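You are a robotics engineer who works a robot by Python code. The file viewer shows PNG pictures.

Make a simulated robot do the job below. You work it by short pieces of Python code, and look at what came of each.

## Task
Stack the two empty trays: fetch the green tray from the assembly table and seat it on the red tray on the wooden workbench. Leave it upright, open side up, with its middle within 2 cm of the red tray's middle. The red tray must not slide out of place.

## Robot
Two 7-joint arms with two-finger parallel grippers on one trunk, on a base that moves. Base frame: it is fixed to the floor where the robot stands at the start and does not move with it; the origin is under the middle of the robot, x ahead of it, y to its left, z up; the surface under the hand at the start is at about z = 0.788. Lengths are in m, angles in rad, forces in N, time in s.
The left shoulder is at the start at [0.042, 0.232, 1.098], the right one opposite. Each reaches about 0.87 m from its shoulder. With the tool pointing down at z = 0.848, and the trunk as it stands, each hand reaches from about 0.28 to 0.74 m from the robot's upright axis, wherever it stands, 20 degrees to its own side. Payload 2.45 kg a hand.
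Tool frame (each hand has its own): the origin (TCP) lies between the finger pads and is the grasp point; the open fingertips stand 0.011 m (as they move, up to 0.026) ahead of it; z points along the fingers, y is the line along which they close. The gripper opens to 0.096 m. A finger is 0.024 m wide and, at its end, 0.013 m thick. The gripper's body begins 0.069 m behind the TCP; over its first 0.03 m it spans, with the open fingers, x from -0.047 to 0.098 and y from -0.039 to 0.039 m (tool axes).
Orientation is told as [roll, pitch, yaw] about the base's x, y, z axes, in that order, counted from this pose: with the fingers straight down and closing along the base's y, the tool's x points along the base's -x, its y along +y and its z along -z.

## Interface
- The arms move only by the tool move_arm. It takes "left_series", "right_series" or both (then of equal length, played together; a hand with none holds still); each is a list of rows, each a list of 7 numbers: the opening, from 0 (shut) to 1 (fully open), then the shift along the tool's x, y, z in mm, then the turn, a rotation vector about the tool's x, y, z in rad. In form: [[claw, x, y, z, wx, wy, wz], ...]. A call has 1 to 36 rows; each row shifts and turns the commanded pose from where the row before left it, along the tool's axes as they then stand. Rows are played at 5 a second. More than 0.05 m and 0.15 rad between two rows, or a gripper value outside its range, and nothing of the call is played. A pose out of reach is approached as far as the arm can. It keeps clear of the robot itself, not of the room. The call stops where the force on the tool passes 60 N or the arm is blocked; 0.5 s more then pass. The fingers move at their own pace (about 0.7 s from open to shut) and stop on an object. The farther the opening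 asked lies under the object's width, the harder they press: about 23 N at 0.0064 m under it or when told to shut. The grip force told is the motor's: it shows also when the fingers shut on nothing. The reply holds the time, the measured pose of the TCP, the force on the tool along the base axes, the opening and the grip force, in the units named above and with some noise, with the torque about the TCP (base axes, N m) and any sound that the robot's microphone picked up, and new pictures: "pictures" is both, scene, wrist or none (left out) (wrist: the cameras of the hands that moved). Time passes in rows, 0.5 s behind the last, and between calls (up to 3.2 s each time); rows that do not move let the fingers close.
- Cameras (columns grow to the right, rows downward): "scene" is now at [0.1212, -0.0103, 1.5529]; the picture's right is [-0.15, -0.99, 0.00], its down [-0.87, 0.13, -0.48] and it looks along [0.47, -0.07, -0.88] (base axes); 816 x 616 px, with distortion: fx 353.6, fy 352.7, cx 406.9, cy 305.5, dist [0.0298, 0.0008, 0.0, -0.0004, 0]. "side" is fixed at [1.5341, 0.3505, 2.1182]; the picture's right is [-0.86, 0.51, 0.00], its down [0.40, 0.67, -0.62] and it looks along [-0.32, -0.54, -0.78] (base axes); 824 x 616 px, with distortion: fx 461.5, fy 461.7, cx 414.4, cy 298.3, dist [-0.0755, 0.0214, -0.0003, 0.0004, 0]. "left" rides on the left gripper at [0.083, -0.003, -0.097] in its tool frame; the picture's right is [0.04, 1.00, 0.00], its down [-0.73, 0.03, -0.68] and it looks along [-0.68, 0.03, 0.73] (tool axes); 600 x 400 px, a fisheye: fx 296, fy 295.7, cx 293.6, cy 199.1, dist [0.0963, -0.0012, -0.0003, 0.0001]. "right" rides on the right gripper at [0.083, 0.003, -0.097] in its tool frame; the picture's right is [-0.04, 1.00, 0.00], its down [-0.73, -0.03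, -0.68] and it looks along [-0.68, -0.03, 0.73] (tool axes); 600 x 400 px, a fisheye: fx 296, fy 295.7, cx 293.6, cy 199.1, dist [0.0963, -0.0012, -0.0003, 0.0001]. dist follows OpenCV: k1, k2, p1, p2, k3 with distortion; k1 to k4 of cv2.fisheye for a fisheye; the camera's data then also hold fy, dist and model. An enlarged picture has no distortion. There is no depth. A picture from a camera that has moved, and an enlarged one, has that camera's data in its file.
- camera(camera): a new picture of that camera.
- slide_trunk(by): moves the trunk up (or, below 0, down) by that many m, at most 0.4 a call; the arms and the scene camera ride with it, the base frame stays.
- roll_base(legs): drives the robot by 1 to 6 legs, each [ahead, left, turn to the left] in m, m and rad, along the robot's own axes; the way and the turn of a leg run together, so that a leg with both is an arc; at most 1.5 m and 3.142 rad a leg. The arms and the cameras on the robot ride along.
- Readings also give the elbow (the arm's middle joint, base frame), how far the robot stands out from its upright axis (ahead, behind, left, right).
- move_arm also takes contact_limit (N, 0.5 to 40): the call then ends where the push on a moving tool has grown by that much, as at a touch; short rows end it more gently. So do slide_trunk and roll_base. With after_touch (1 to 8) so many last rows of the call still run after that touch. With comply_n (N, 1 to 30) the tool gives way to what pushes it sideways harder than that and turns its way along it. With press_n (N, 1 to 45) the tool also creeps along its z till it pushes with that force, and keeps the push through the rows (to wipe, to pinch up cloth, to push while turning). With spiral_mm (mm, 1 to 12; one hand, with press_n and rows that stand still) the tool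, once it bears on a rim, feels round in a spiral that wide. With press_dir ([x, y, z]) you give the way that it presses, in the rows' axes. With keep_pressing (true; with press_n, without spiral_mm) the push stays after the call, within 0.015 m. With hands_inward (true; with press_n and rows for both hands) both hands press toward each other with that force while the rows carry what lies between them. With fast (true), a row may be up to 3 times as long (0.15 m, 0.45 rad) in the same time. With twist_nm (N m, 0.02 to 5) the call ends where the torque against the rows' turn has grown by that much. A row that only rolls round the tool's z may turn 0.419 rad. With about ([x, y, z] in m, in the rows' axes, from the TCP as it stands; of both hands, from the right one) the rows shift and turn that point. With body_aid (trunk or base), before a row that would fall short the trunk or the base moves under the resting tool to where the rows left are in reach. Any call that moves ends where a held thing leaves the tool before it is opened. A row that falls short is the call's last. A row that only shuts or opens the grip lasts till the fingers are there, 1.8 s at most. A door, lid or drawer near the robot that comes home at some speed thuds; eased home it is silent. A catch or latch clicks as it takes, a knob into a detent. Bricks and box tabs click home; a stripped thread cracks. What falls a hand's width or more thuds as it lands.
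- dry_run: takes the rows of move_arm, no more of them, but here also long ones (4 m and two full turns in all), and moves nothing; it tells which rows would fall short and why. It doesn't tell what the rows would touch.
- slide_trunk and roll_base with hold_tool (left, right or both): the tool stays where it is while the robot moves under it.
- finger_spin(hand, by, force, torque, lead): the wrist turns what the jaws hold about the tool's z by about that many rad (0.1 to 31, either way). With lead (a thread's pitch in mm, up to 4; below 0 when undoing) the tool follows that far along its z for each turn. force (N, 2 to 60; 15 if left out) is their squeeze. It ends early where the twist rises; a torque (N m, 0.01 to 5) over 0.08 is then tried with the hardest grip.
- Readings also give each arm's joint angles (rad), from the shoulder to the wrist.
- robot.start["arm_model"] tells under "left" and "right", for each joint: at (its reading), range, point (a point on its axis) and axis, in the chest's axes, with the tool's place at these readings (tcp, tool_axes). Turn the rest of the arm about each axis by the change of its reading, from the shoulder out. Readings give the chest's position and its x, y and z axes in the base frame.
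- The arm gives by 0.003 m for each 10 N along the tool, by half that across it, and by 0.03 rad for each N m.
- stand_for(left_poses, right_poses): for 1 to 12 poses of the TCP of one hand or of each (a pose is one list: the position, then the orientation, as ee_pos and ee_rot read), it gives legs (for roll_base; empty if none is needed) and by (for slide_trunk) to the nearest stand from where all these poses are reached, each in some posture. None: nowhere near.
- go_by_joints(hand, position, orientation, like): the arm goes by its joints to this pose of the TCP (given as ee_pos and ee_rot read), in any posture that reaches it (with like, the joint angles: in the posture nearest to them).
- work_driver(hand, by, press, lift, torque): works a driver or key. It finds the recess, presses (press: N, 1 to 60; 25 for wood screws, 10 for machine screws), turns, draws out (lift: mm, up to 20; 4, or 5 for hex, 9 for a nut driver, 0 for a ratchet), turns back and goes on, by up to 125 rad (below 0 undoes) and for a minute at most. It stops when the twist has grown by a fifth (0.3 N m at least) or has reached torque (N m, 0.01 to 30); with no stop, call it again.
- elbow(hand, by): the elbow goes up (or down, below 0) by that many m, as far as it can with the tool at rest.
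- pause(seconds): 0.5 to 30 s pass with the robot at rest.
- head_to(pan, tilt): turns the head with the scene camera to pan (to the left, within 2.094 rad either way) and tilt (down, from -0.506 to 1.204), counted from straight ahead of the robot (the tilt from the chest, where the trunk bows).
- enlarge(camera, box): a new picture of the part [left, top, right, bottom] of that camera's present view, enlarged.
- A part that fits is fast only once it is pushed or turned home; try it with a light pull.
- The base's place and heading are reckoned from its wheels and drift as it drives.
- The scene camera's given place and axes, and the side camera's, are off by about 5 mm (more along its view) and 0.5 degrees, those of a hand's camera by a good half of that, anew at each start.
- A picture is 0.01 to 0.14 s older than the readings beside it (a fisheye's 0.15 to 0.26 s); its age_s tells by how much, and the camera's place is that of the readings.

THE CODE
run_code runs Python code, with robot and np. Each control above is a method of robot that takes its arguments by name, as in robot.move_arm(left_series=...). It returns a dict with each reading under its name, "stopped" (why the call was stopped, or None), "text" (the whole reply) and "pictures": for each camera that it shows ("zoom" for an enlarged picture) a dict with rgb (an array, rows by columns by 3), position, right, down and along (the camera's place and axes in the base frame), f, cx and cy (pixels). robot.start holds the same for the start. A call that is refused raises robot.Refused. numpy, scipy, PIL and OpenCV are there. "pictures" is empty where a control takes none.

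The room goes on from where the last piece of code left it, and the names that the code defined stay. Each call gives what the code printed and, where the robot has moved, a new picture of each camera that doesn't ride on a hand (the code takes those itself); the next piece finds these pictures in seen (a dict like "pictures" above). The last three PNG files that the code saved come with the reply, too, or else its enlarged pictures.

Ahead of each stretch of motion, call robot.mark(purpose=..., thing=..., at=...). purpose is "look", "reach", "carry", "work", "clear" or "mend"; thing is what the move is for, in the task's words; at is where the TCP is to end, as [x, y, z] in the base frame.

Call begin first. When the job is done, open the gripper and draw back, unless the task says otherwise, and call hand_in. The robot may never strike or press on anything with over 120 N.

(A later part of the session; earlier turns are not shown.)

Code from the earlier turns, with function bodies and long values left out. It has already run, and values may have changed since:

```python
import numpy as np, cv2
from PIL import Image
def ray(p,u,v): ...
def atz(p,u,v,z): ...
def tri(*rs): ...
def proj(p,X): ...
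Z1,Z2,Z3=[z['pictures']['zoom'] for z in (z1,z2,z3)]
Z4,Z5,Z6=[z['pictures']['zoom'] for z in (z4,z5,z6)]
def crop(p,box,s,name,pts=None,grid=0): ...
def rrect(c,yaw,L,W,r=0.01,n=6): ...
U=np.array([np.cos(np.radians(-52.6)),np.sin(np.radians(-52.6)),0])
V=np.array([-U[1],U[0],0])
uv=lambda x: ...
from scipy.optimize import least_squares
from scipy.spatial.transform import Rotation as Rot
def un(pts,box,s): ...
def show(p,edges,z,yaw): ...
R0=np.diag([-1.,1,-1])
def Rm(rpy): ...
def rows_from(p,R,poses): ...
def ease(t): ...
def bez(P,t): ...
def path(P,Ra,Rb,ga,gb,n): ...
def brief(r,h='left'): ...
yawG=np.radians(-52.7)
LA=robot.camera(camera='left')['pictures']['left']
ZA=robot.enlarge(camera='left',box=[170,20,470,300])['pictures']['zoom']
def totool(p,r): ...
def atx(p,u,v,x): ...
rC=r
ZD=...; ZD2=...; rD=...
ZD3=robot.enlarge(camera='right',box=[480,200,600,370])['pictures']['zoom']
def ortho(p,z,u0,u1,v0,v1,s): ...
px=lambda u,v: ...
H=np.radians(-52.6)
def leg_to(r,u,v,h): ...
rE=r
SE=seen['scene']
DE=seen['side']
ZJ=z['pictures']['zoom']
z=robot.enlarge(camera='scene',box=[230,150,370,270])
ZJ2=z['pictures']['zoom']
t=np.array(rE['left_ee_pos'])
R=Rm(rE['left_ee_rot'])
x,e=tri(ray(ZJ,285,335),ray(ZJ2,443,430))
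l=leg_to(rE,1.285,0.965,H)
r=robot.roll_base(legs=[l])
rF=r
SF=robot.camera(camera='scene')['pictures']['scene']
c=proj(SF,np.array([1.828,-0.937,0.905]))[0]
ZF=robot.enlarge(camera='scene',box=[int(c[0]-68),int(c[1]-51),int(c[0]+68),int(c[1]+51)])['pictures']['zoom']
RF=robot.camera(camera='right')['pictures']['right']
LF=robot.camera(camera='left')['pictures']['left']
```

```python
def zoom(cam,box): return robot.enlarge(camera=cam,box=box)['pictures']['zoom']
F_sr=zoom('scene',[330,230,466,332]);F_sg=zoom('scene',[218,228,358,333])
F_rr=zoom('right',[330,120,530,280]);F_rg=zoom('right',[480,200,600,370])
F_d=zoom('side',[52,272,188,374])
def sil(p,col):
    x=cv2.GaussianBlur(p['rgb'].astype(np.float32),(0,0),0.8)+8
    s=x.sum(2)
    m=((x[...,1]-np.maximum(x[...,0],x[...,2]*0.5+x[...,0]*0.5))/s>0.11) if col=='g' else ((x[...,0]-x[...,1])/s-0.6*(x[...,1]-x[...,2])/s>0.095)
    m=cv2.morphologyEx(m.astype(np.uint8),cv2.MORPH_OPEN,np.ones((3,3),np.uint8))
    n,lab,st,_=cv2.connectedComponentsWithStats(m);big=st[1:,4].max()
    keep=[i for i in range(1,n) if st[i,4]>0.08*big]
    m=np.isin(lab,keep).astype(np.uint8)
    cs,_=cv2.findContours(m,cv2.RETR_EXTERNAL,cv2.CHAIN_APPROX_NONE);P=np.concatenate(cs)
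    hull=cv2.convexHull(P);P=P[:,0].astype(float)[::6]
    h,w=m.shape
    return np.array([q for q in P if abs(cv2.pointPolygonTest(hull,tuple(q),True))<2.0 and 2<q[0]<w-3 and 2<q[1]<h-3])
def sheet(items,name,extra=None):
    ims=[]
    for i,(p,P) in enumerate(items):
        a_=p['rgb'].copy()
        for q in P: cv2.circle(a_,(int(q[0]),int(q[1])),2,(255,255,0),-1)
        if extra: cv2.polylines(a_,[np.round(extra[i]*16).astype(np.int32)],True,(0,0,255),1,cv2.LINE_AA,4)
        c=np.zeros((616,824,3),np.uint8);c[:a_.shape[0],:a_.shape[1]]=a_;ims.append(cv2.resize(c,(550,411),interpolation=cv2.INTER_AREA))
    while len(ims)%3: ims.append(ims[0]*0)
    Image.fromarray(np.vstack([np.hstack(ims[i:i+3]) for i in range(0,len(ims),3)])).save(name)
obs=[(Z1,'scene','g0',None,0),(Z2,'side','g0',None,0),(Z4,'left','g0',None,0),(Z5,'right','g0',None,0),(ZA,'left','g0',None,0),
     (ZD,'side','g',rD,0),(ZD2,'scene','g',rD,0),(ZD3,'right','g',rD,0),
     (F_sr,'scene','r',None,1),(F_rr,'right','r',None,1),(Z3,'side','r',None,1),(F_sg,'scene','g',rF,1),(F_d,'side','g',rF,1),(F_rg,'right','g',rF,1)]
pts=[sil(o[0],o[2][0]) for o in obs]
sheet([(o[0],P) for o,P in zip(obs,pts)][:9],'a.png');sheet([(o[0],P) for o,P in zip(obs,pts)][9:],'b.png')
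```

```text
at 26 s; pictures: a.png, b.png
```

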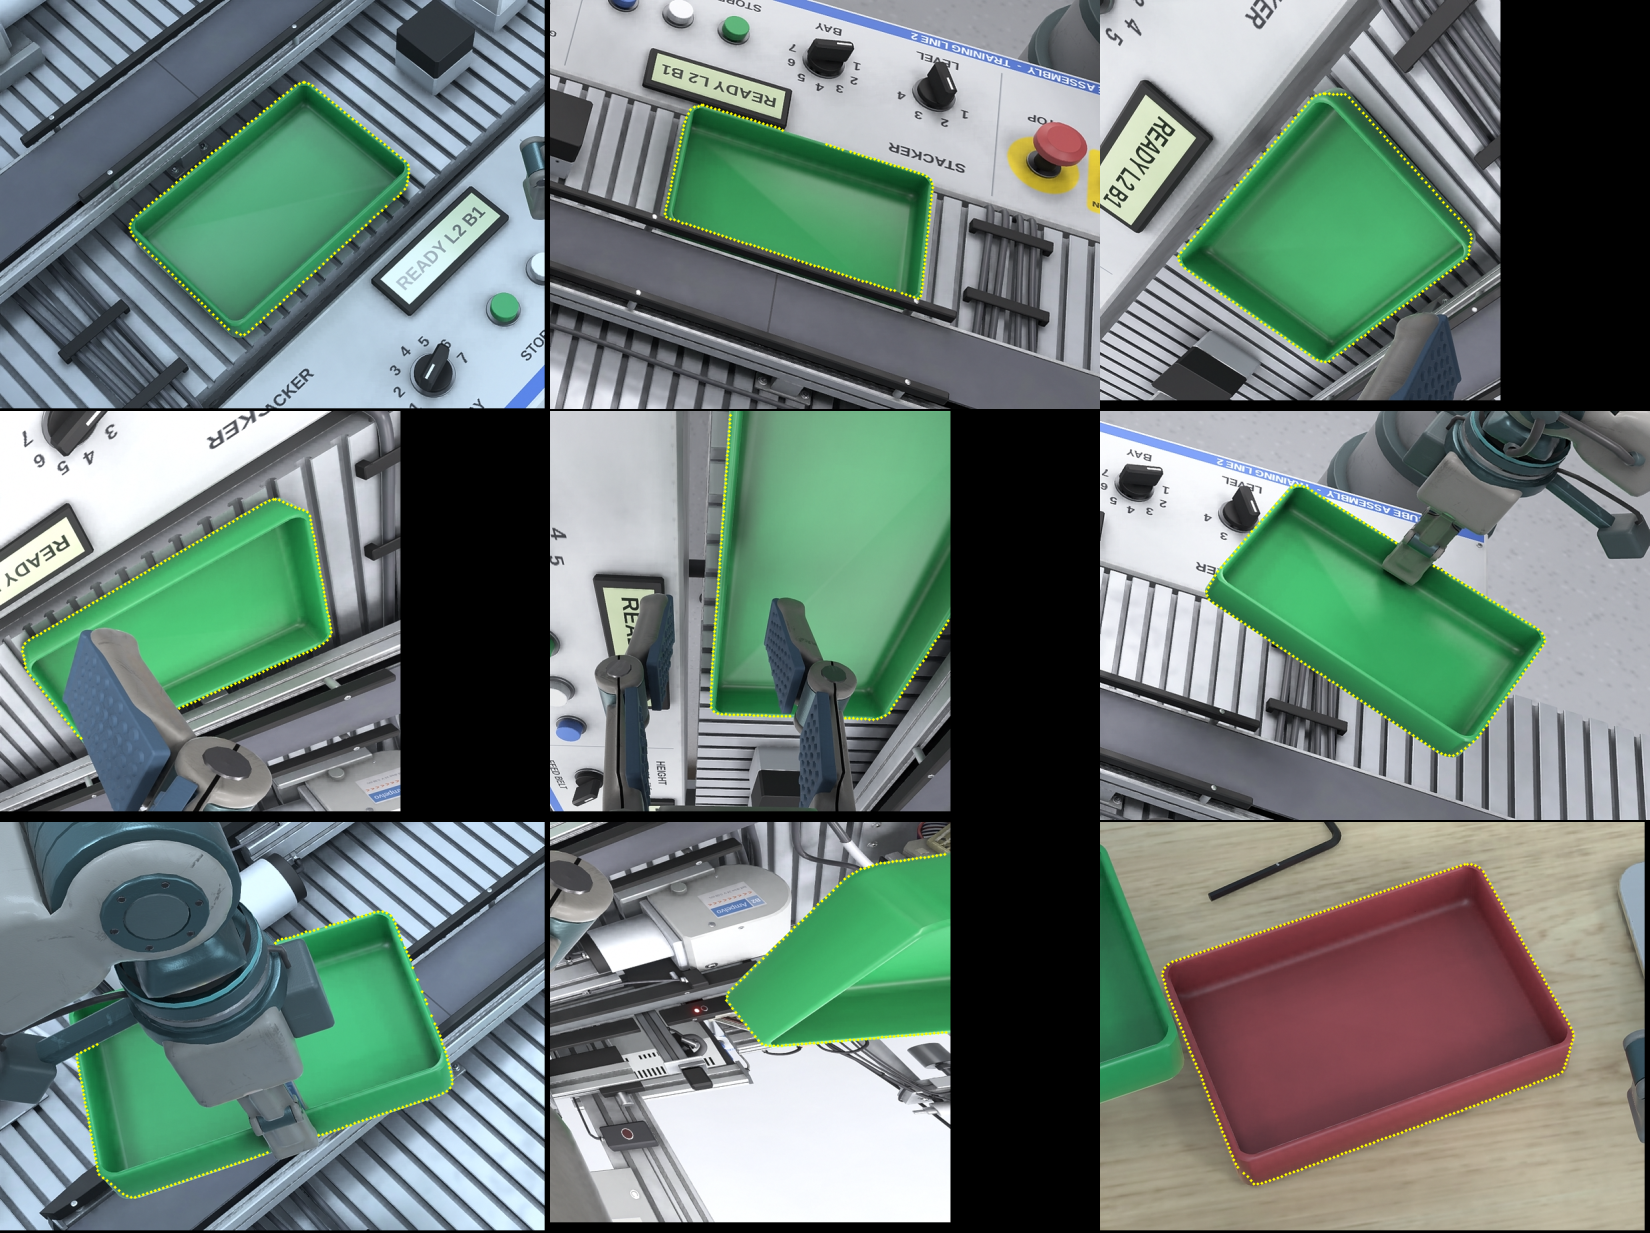

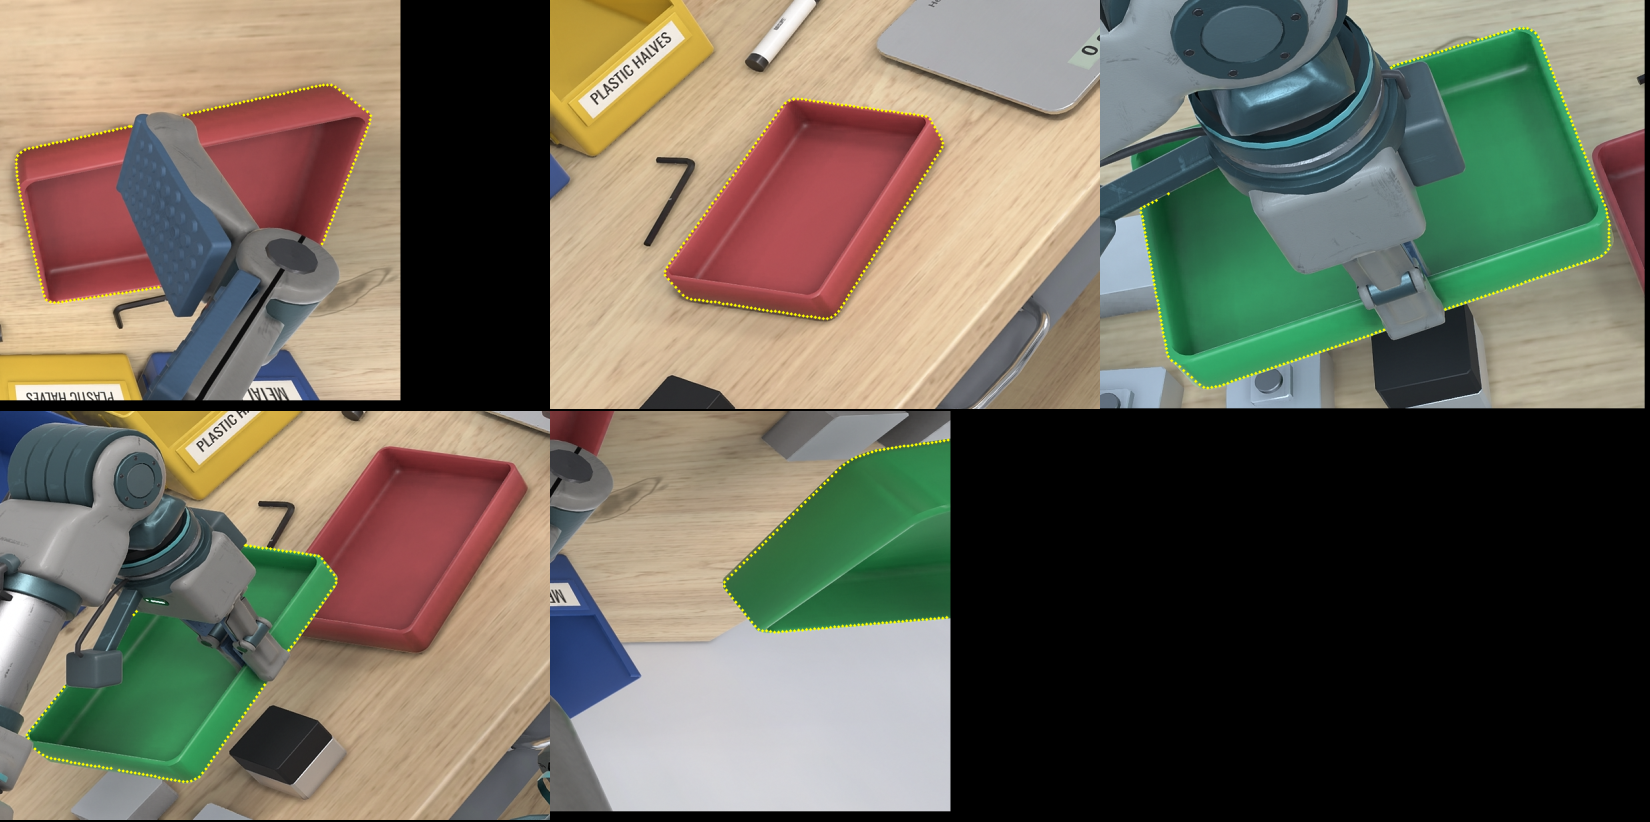

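```python
from scipy.spatial import ConvexHull
pts[1]=np.array([q for q in pts[1] if q[1]<315+(q[0]-180)*0.325])
def adj(p,c,drift=None):
    M=np.stack([p['right'],p['down'],p['along']],1);o=p['position']+M@c[:3];M=M@Rot.from_rotvec(c[3:]).as_matrix()
    if drift is not None:
        Q=Rot.from_rotvec([0,0,drift[2]]).as_matrix();c0=np.array([1.83,-0.9,0]);o=Q@(o-c0)+c0+[drift[0],drift[1],0];M=Q@M
    return o,M
def pin(p,o,M,X):
    c=(X-o)@M;return np.stack([p['f']*c[:,0]/c[:,2]+p['cx'],p['f']*c[:,1]/c[:,2]+p['cy']],1)
def prism(d):
    t=rrect((0,0,0),0,d[0],d[1],d[3]);return np.vstack([t,t-[0,0,d[2]]])
def sdist(q,P):
    E=ConvexHull(q).equations;return (P@E[:,:2].T+E[:,2]).max(1)
Rz=lambda t:Rot.from_rotvec([0,0,t]).as_matrix()
spec=dict(dg=([.2,.135,.03,.011],[.02,.02,.01,.003]),dr=([0,0,0,0],[.01,.01,.003,.001]),
 g0=([.536,0,.83,yawG],[.05,.05,.02,.1]),g=([0,.064,.004,0,0,0],[.01,.01,.01,.02,.02,.01]),r=([1.828,-.92,.905,np.radians(-130)],[.1,.1,.1,.2]),
 drift=([0,0,0],[.03,.03,.02]),scene=([0]*6,[.003,.003,.005,.006,.006,.006]),side=([0]*6,[.003,.003,.005,.006,.006,.006]),
 left=([0]*6,[.002,.002,.003,.004,.004,.004]),right=([0]*6,[.002,.002,.003,.004,.004,.004]))
def unpack(x):
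    o={};i=0
    for k,(m,s) in spec.items(): o[k]=np.array(m)+np.array(s)*x[i:i+len(m)];i+=len(m)
    return o
def model(v,kind,rd):
    if kind=='g0': return prism(v['dg'])@Rz(v['g0'][3]).T+v['g0'][:3]
    if kind=='r': return prism(v['dg']+v['dr'])@Rz(v['r'][3]).T+v['r'][:3]
    X=prism(v['dg'])@(Rot.from_rotvec(v['g'][3:]).as_matrix()@R0).T+v['g'][:3]
    return X@Rm(rd['left_ee_rot']).T+rd['left_ee_pos']
NP=sum(len(m) for m,s in spec.values())
def resid(x,detail=False):
    v=unpack(x);out=[x]
    for i,((p,cam,kind,rd,late),P) in enumerate(zip(obs,pts)):
        j=x[NP+6*i:NP+6*i+6]*np.array([.0006]*3+[.001]*3)*(0.3 if cam=='side' else 1)
        o,M=adj(p,v[cam]+j,v['drift'] if cam=='side' and late else None)
        e=sdist(pin(p,o,M,model(v,kind,rd)),P)
        if detail: print(cam,kind,round(e.mean(),2),round(e.std(),2))
        out.append(e/np.sqrt(1+abs(e)/2)/2.5)
    # pads hold the wall's middle; the tray was gripped where it lay
    out.append([(v['g'][1]-(v['dg'][1]/2-0.0022))/0.0005])
    out.append((model(v,'g',rC).mean(0)-model(v,'g0',None).mean(0))/0.001)
    return np.concatenate(out)
sol=least_squares(resid,np.zeros(NP+6*len(obs)),max_nfev=40,diff_step=None);v=unpack(sol.x);resid(sol.x,True)
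sd_=np.sqrt(np.diag(np.linalg.inv(sol.jac.T@sol.jac)));i=0
for k,(m,s) in spec.items(): print(k,v[k],'+-',sd_[i:i+len(m)]*s);i+=len(m)
print(sol.cost)
```

```text
scene g0 -0.39 1.01
side g0 -0.15 0.9
left g0 0.0 1.06
right g0 0.15 0.52
left g0 -0.07 0.41
side g 0.21 0.6
scene g -0.37 3.86
right g 0.14 0.91
scene r -0.18 0.86
right r 0.05 0.51
side r 0.24 0.45
scene g -0.46 3.89
side g -0.97 2.01
right g -0.02 0.59
dg [0.1985 0.1293 0.0246 0.0107] +- [0.0004 0.0004 0.0003 0.0004]
dr [ 0.0007  0.0103  0.0046 -0.0004] +- [0.0005 0.0006 0.0007 0.0007]
g0 [ 0.5394 -0.0034  0.8298 -0.9287] +- [0.0008 0.001  0.0018 0.0024]
g [-0.0005  0.0627  0.0073  0.0156  0.0088 -0.0035] +- [0.0011 0.0005 0.0017 0.0023 0.0024 0.0024]
r [ 1.8463 -0.9171  0.8921 -2.244 ] +- [0.0011 0.0012 0.002  0.0028]
drift [0.0072 0.0235 0.0256] +- [0.0041 0.0039 0.0039]
scene [ 0.0025  0.0003 -0.0035  0.0088  0.0035  0.0088] +- [0.0019 0.0019 0.0018 0.0026 0.0025 0.0023]
side [ 0.0024 -0.0017 -0.0079 -0.0028 -0.002  -0.0055] +- [0.0024 0.0025 0.0032 0.0017 0.0016 0.002 ]
left [-0.0021  0.0002 -0.0015 -0.0038 -0.0052  0.0002] +- [0.0009 0.0014 0.0015 0.0031 0.0022 0.0023]
right [ 0.0005  0.0007  0.0088 -0.0001 -0.0083 -0.0045] +- [0.0013 0.0013 0.0015 0.0021 0.0025 0.0021]
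127.41536550363892
at 26 s; pictures: none, as the robot has not moved
```

```python
def cal(p,cam,late=False):
    o,M=adj(p,v[cam],v['drift'] if cam=='side' and late else None);q=dict(p);q.update(position=o,right=M[:,0],down=M[:,1],along=M[:,2]);return q
def ortho2(p,z,c,ax,ay,hx,hy,s=2000):
    uu,vv=np.meshgrid(np.arange(-hx,hx,1/s),np.arange(hy,-hy,-1/s));X=uu[...,None]*ax+vv[...,None]*ay+[c[0],c[1],z]
    q=proj(p,X.reshape(-1,3)).reshape(*uu.shape,2).astype(np.float32)
    return cv2.remap(p['rgb'],q[...,0],q[...,1],cv2.INTER_LINEAR)
rowsim=[]
for zz in(0.788,0.803):
    ims=[ortho2(cal(p,c),zz,(0.52,0.0),U,V,0.17,0.11,1300) for p,c in[(Z1,'scene'),(Z4,'left'),(Z5,'right'),(LA,'left')]]
    for im in ims:
        for k in range(0,im.shape[1],65): im[:,k]=(255,0,0)
        for k in range(0,im.shape[0],65): im[k]=(255,0,0)
    rowsim.append(np.vstack(ims))
Image.fromarray(np.hstack(rowsim)).resize((1326,1716),Image.BICUBIC).save('a.png')
print('key end',tri(ray(cal(F_sr,'scene'),*[(352,4),(352,4)][0]),ray(cal(F_rr,'right'),180,491)))
print('key end',tri(ray(cal(ZF,'scene'),378/1.5,101/1.5),ray(cal(F_rr,'right'),180,490),ray(cal(Z3,'side',1),160,240)))
print('key end2',tri(ray(cal(ZF,'scene'),140/1.5,313/1.5),ray(cal(Z3,'side',1),146,366)))
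crop(Z5,(280,20,560,260),4.5,'b.png');crop(Z4,(230,20,510,260),4.5,'c.png')
```

```text
key end (array([ 1.9346, -1.0353,  0.8779]), [0.0026185927946916067, 0.002618592794692143])
key end (array([ 1.9623, -1.0546,  0.8595]), [0.0006072398238015989, 0.0001412254621436949, 0.000551551739580253])
key end2 (array([ 1.9802, -0.9569,  0.8607]), [0.00052220871517772, 0.0005222087151775705])
at 26 s; pictures: a.png, b.png, c.png
```

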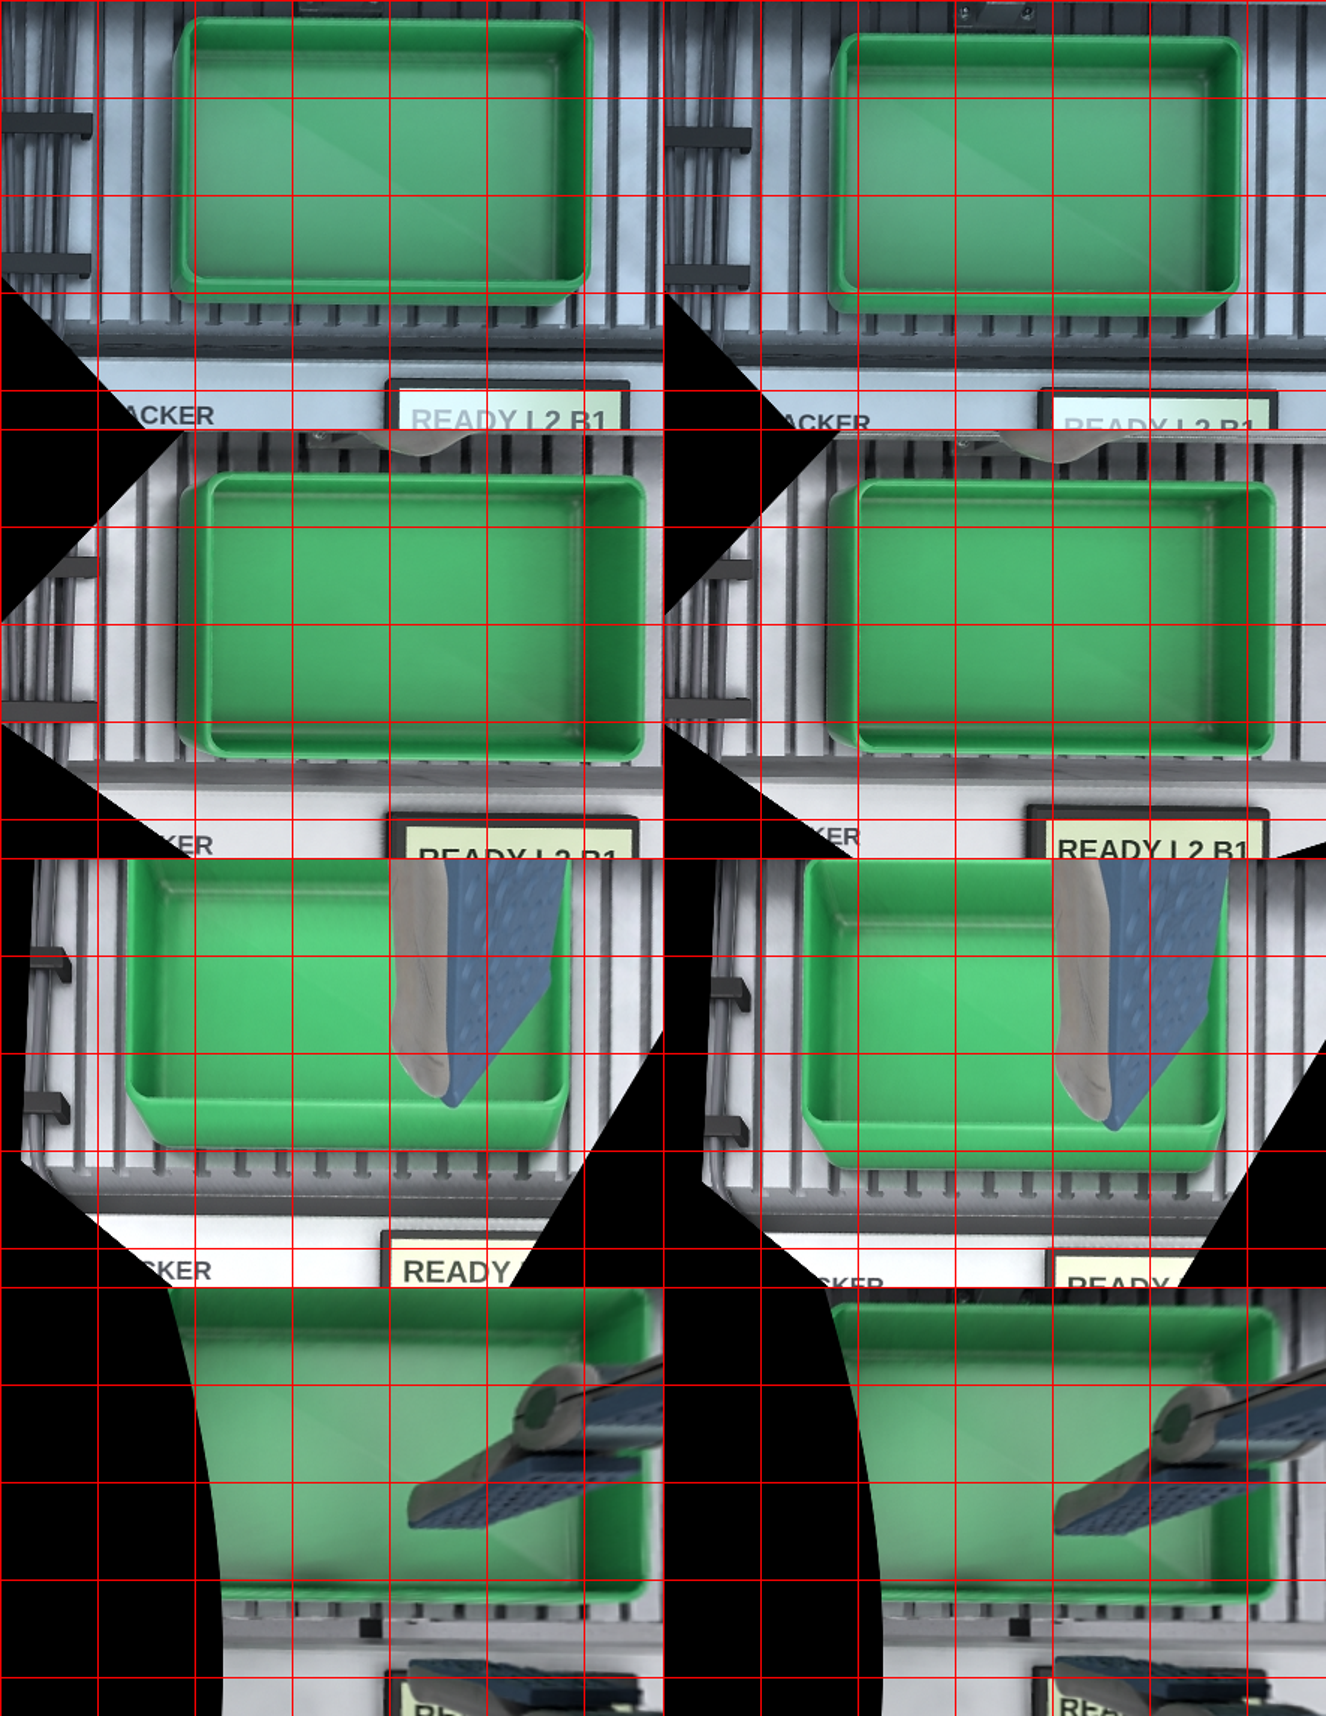

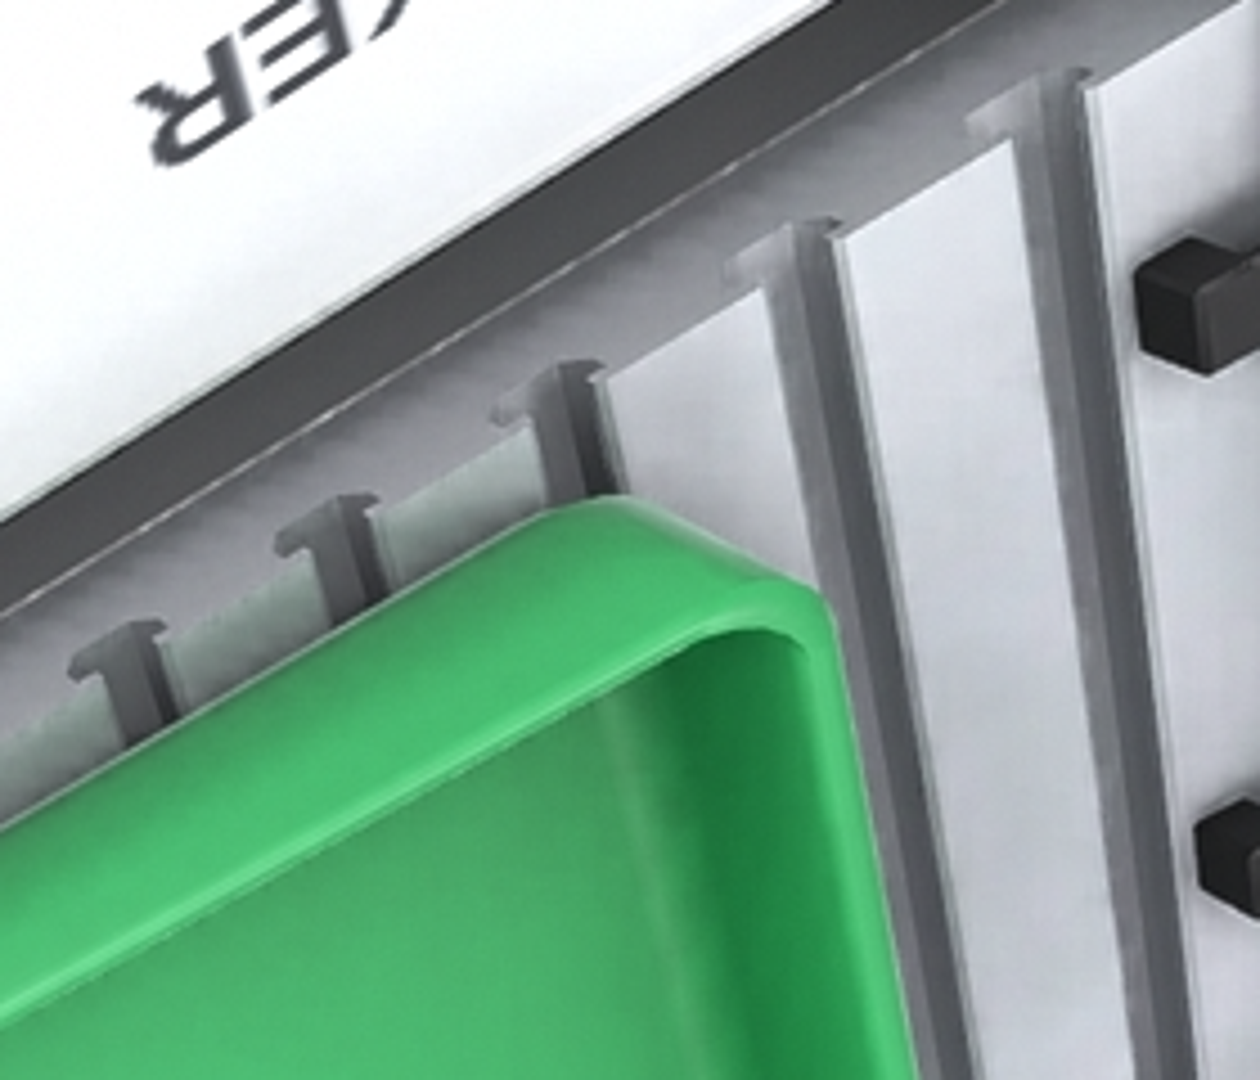

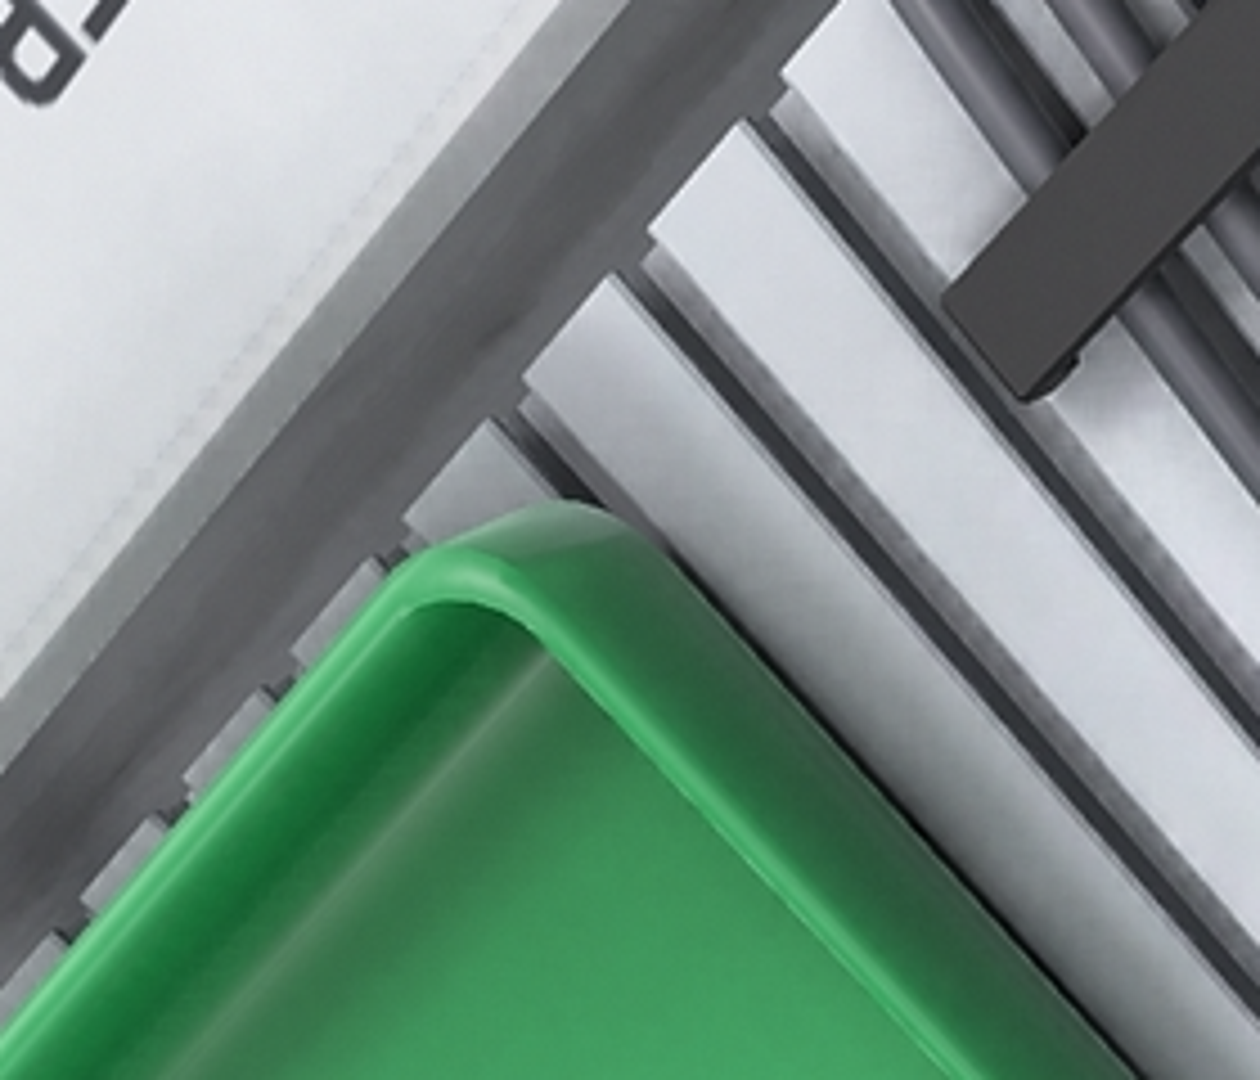

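```python
def prism(d):
    L,W,h,r_,rt_,rb,tp=d;out=[]
    for t in np.linspace(0,np.pi/2,4):
        i_=rt_*(1-np.cos(t));out.append(rrect((0,0,-rt_*(1-np.sin(t))),0,L-2*i_,W-2*i_,r_-i_,5))
        i_=rb*(1-np.cos(t))+tp;out.append(rrect((0,0,-h+rb*(1-np.sin(t))),0,L-2*i_,W-2*i_,r_-i_,5))
    return np.vstack(out)
_pc={};_prism=prism
def prism(d):
    k=tuple(d)
    if k not in _pc: _pc[k]=_prism(d)
    return _pc[k]
# drop outliers
v0=dict(v);v0['dg']=np.r_[v['dg'],1e-5,1e-5,0];v0['dr']=np.r_[v['dr'],0,0,0]
for i,(p,cam,kind,rd,late) in enumerate(obs):
    o,M=adj(p,v[cam],v['drift'] if cam=='side' and late else None)
    e=sdist(pin(p,o,M,model(v0,kind,rd)),pts[i]);pts[i]=pts[i][e>(-5 if cam in('scene','side') else -20)]
pts[7]=pts[7][::5];pts[13]=pts[13][::5]
spec['dg']=([.2,.13,.029,.011,.002,.003,0],[.01,.01,.005,.003,.0005,.001,.001]);spec['dr']=([0,0.01,.005,0,0,0,0],[.01,.01,.003,.001,.0001,.0003,.0003])
spec['g']=([0,.063,.005,0.008,0,0],[.01,.01,.01,.006,.003,.004]);spec['r']=(list(v['r']),[.05,.05,.05,.1]);spec['g0']=(list(v['g0']),[.05,.05,.02,.1])
NP=sum(len(m) for m,s in spec.values())
def solve(x0=None):
    global sol,v
    x=np.zeros(NP+6*len(obs))
    if x0 is not None: x[:len(x0)]=x0
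    sol=least_squares(resid,x,max_nfev=25);v=unpack(sol.x);resid(sol.x,True)
    sd_=np.sqrt(np.diag(np.linalg.inv(sol.jac.T@sol.jac)));i=0
    for k,(m,s) in spec.items(): print(k,v[k],'+-',sd_[i:i+len(m)]*s);i+=len(m)
    print(sol.cost)
solve()
Rt=Rz(v['r'][3])@R0.T@Rot.from_rotvec(v['g'][3:]).as_matrix().T
ar=Rz(v['r'][3])[:,0];br=Rz(v['r'][3])[:,1]
seat=v['r'][:3]-0.004*br+[0,0,v['dg'][2]]-Rt@v['g'][:3];print('seat',seat,Rot.from_matrix(Rt@R0).as_euler('xyz'))
hov=seat+[0,0,0.014]
pc=np.array(rF['left_ee_pos']);Rc=Rm(rF['left_ee_rot'])
rows=rows_from(pc,Rc,path([pc,hov+[0,0,0.08],hov],Rc,Rt,0,0,13))
print(robot.dry_run(left_series=rows+[[0,0,0,20,0,0,0]])['text'])
```

```text
scene g0 -0.07 0.72
side g0 0.16 0.76
left g0 -0.14 0.63
right g0 0.27 0.43
left g0 -0.02 0.43
side g 0.03 0.36
scene g 0.15 0.61
right g -0.25 0.74
scene r -0.07 0.5
right r 0.03 0.41
side r 0.08 0.4
scene g -0.03 0.51
side g -0.37 0.71
right g -0.24 0.87
dg [0.1994 0.1307 0.0279 0.0105 0.0019 0.0031 0.0014] +- [0.0004 0.0004 0.0006 0.0004 0.0005 0.0009 0.0002]
dr [ 0.0011  0.0097  0.0057 -0.0001  0.      0.     -0.0001] +- [0.0005 0.0006 0.0007 0.0007 0.0001 0.0003 0.0003]
g0 [ 0.5387 -0.0024  0.8307 -0.9279] +- [0.0008 0.001  0.0018 0.0023]
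g [ 0.001   0.0631  0.0068  0.0167  0.0026 -0.0019] +- [0.0011 0.0005 0.0017 0.0024 0.002  0.0021]
r [ 1.8475 -0.9165  0.893  -2.2428] +- [0.0011 0.0012 0.002  0.0026]
drift [0.0129 0.0276 0.0297] +- [0.004  0.0037 0.0036]
scene [ 0.0009 -0.0014 -0.0033  0.007   0.0042  0.0073] +- [0.0019 0.0019 0.0018 0.0025 0.0024 0.0021]
side [ 0.0017 -0.0009 -0.0064 -0.0012  0.     -0.0024] +- [0.0023 0.0025 0.0031 0.0016 0.0015 0.0019]
left [-0.0019  0.0006 -0.002  -0.0017 -0.0044  0.0006] +- [0.0009 0.0014 0.0015 0.003  0.0021 0.0023]
right [ 0.0003  0.      0.0088 -0.0023 -0.0056 -0.0044] +- [0.0013 0.0013 0.0015 0.0022 0.0026 0.0021]
55.17467073058901
seat [ 1.7943 -0.8753  0.9266] [ 0.0167 -0.0026 -2.2448]
every row is in reach
at 26 s; pictures: scene, side
```

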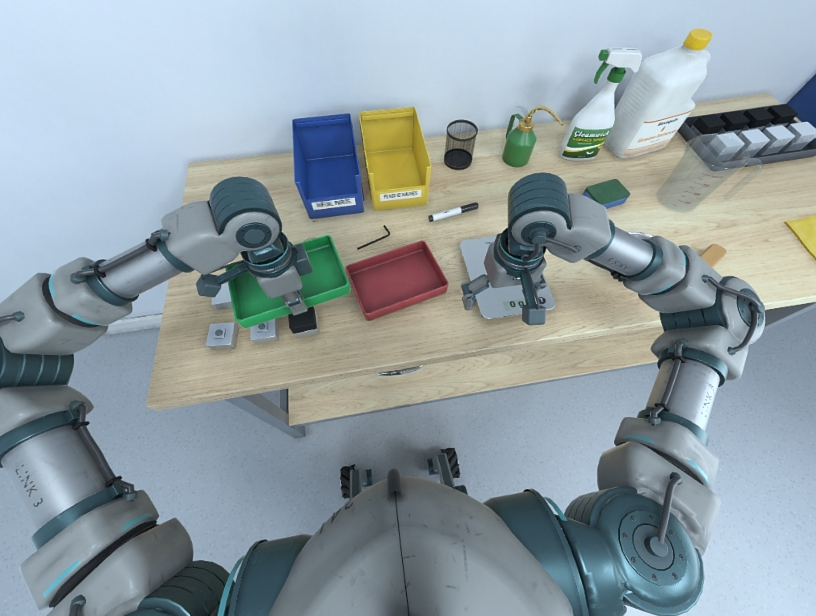

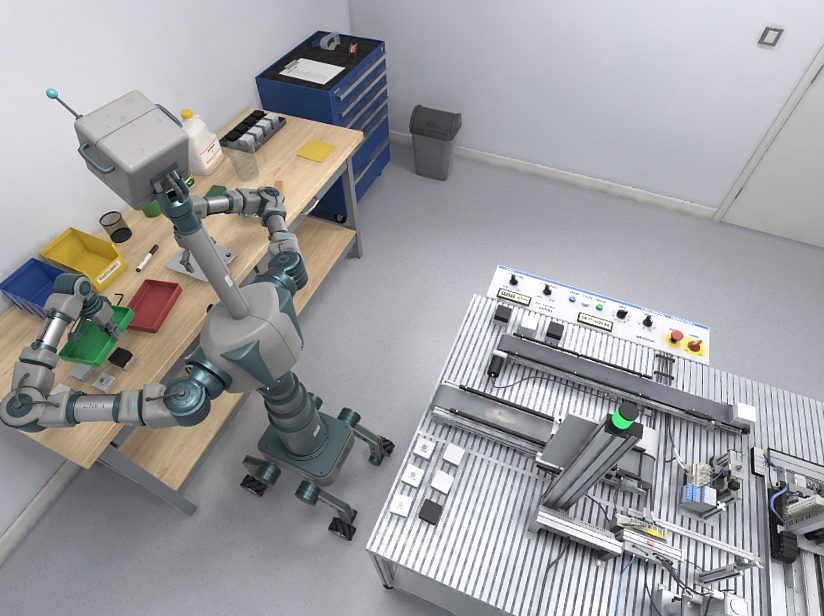

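```python
robot.mark(purpose='carry',thing='green tray',at=[float(x) for x in seat])
r=robot.move_arm(left_series=rows);brief(r);rG=r;pc,Rc=hov.copy(),Rt
G_s=zoom('scene',[330,222,466,324]);G_r=zoom('right',[330,120,550,300]);G_d=zoom('side',[80,248,216,350]);G_l=zoom('left',[200,0,480,300])
crop(G_s,(0,0,816,612),1.6,'a.png');crop(G_r,(0,0,600,600),2,'b.png');crop(G_d,(0,0,824,613),1.6,'c.png')
```

```text
{'stopped': None, 'clock': 29.4, 'left_ee_pos': [1.7965, -0.8754, 0.9399], 'left_ee_rot': [0.016, -0.002, -2.243], 'left_wrist_force': [-0.1, 0.0, -2.3], 'left_ft_torque': [0.04, 0.07, 0.0], 'left_grip_width': 0.0041, 'left_finger_force': 21.2, 'left_joint angles': [1.782, 0.072, -1.559, 1.391, 1.649, -1.604, -0.012], 'left_elbow': [1.9653, -0.5988, 1.1367], "left joints allow a turn about the tool's z of": [2.967, -2.967], 'robot x, y, heading': [1.5481, -0.434, -0.908], 'stands out': [0.544, 0.3, 0.296, 0.555], 'chest position': [1.5621, -0.4581, 1.1004]}
at 29 s; pictures: scene, side, a.png, b.png, c.png
```

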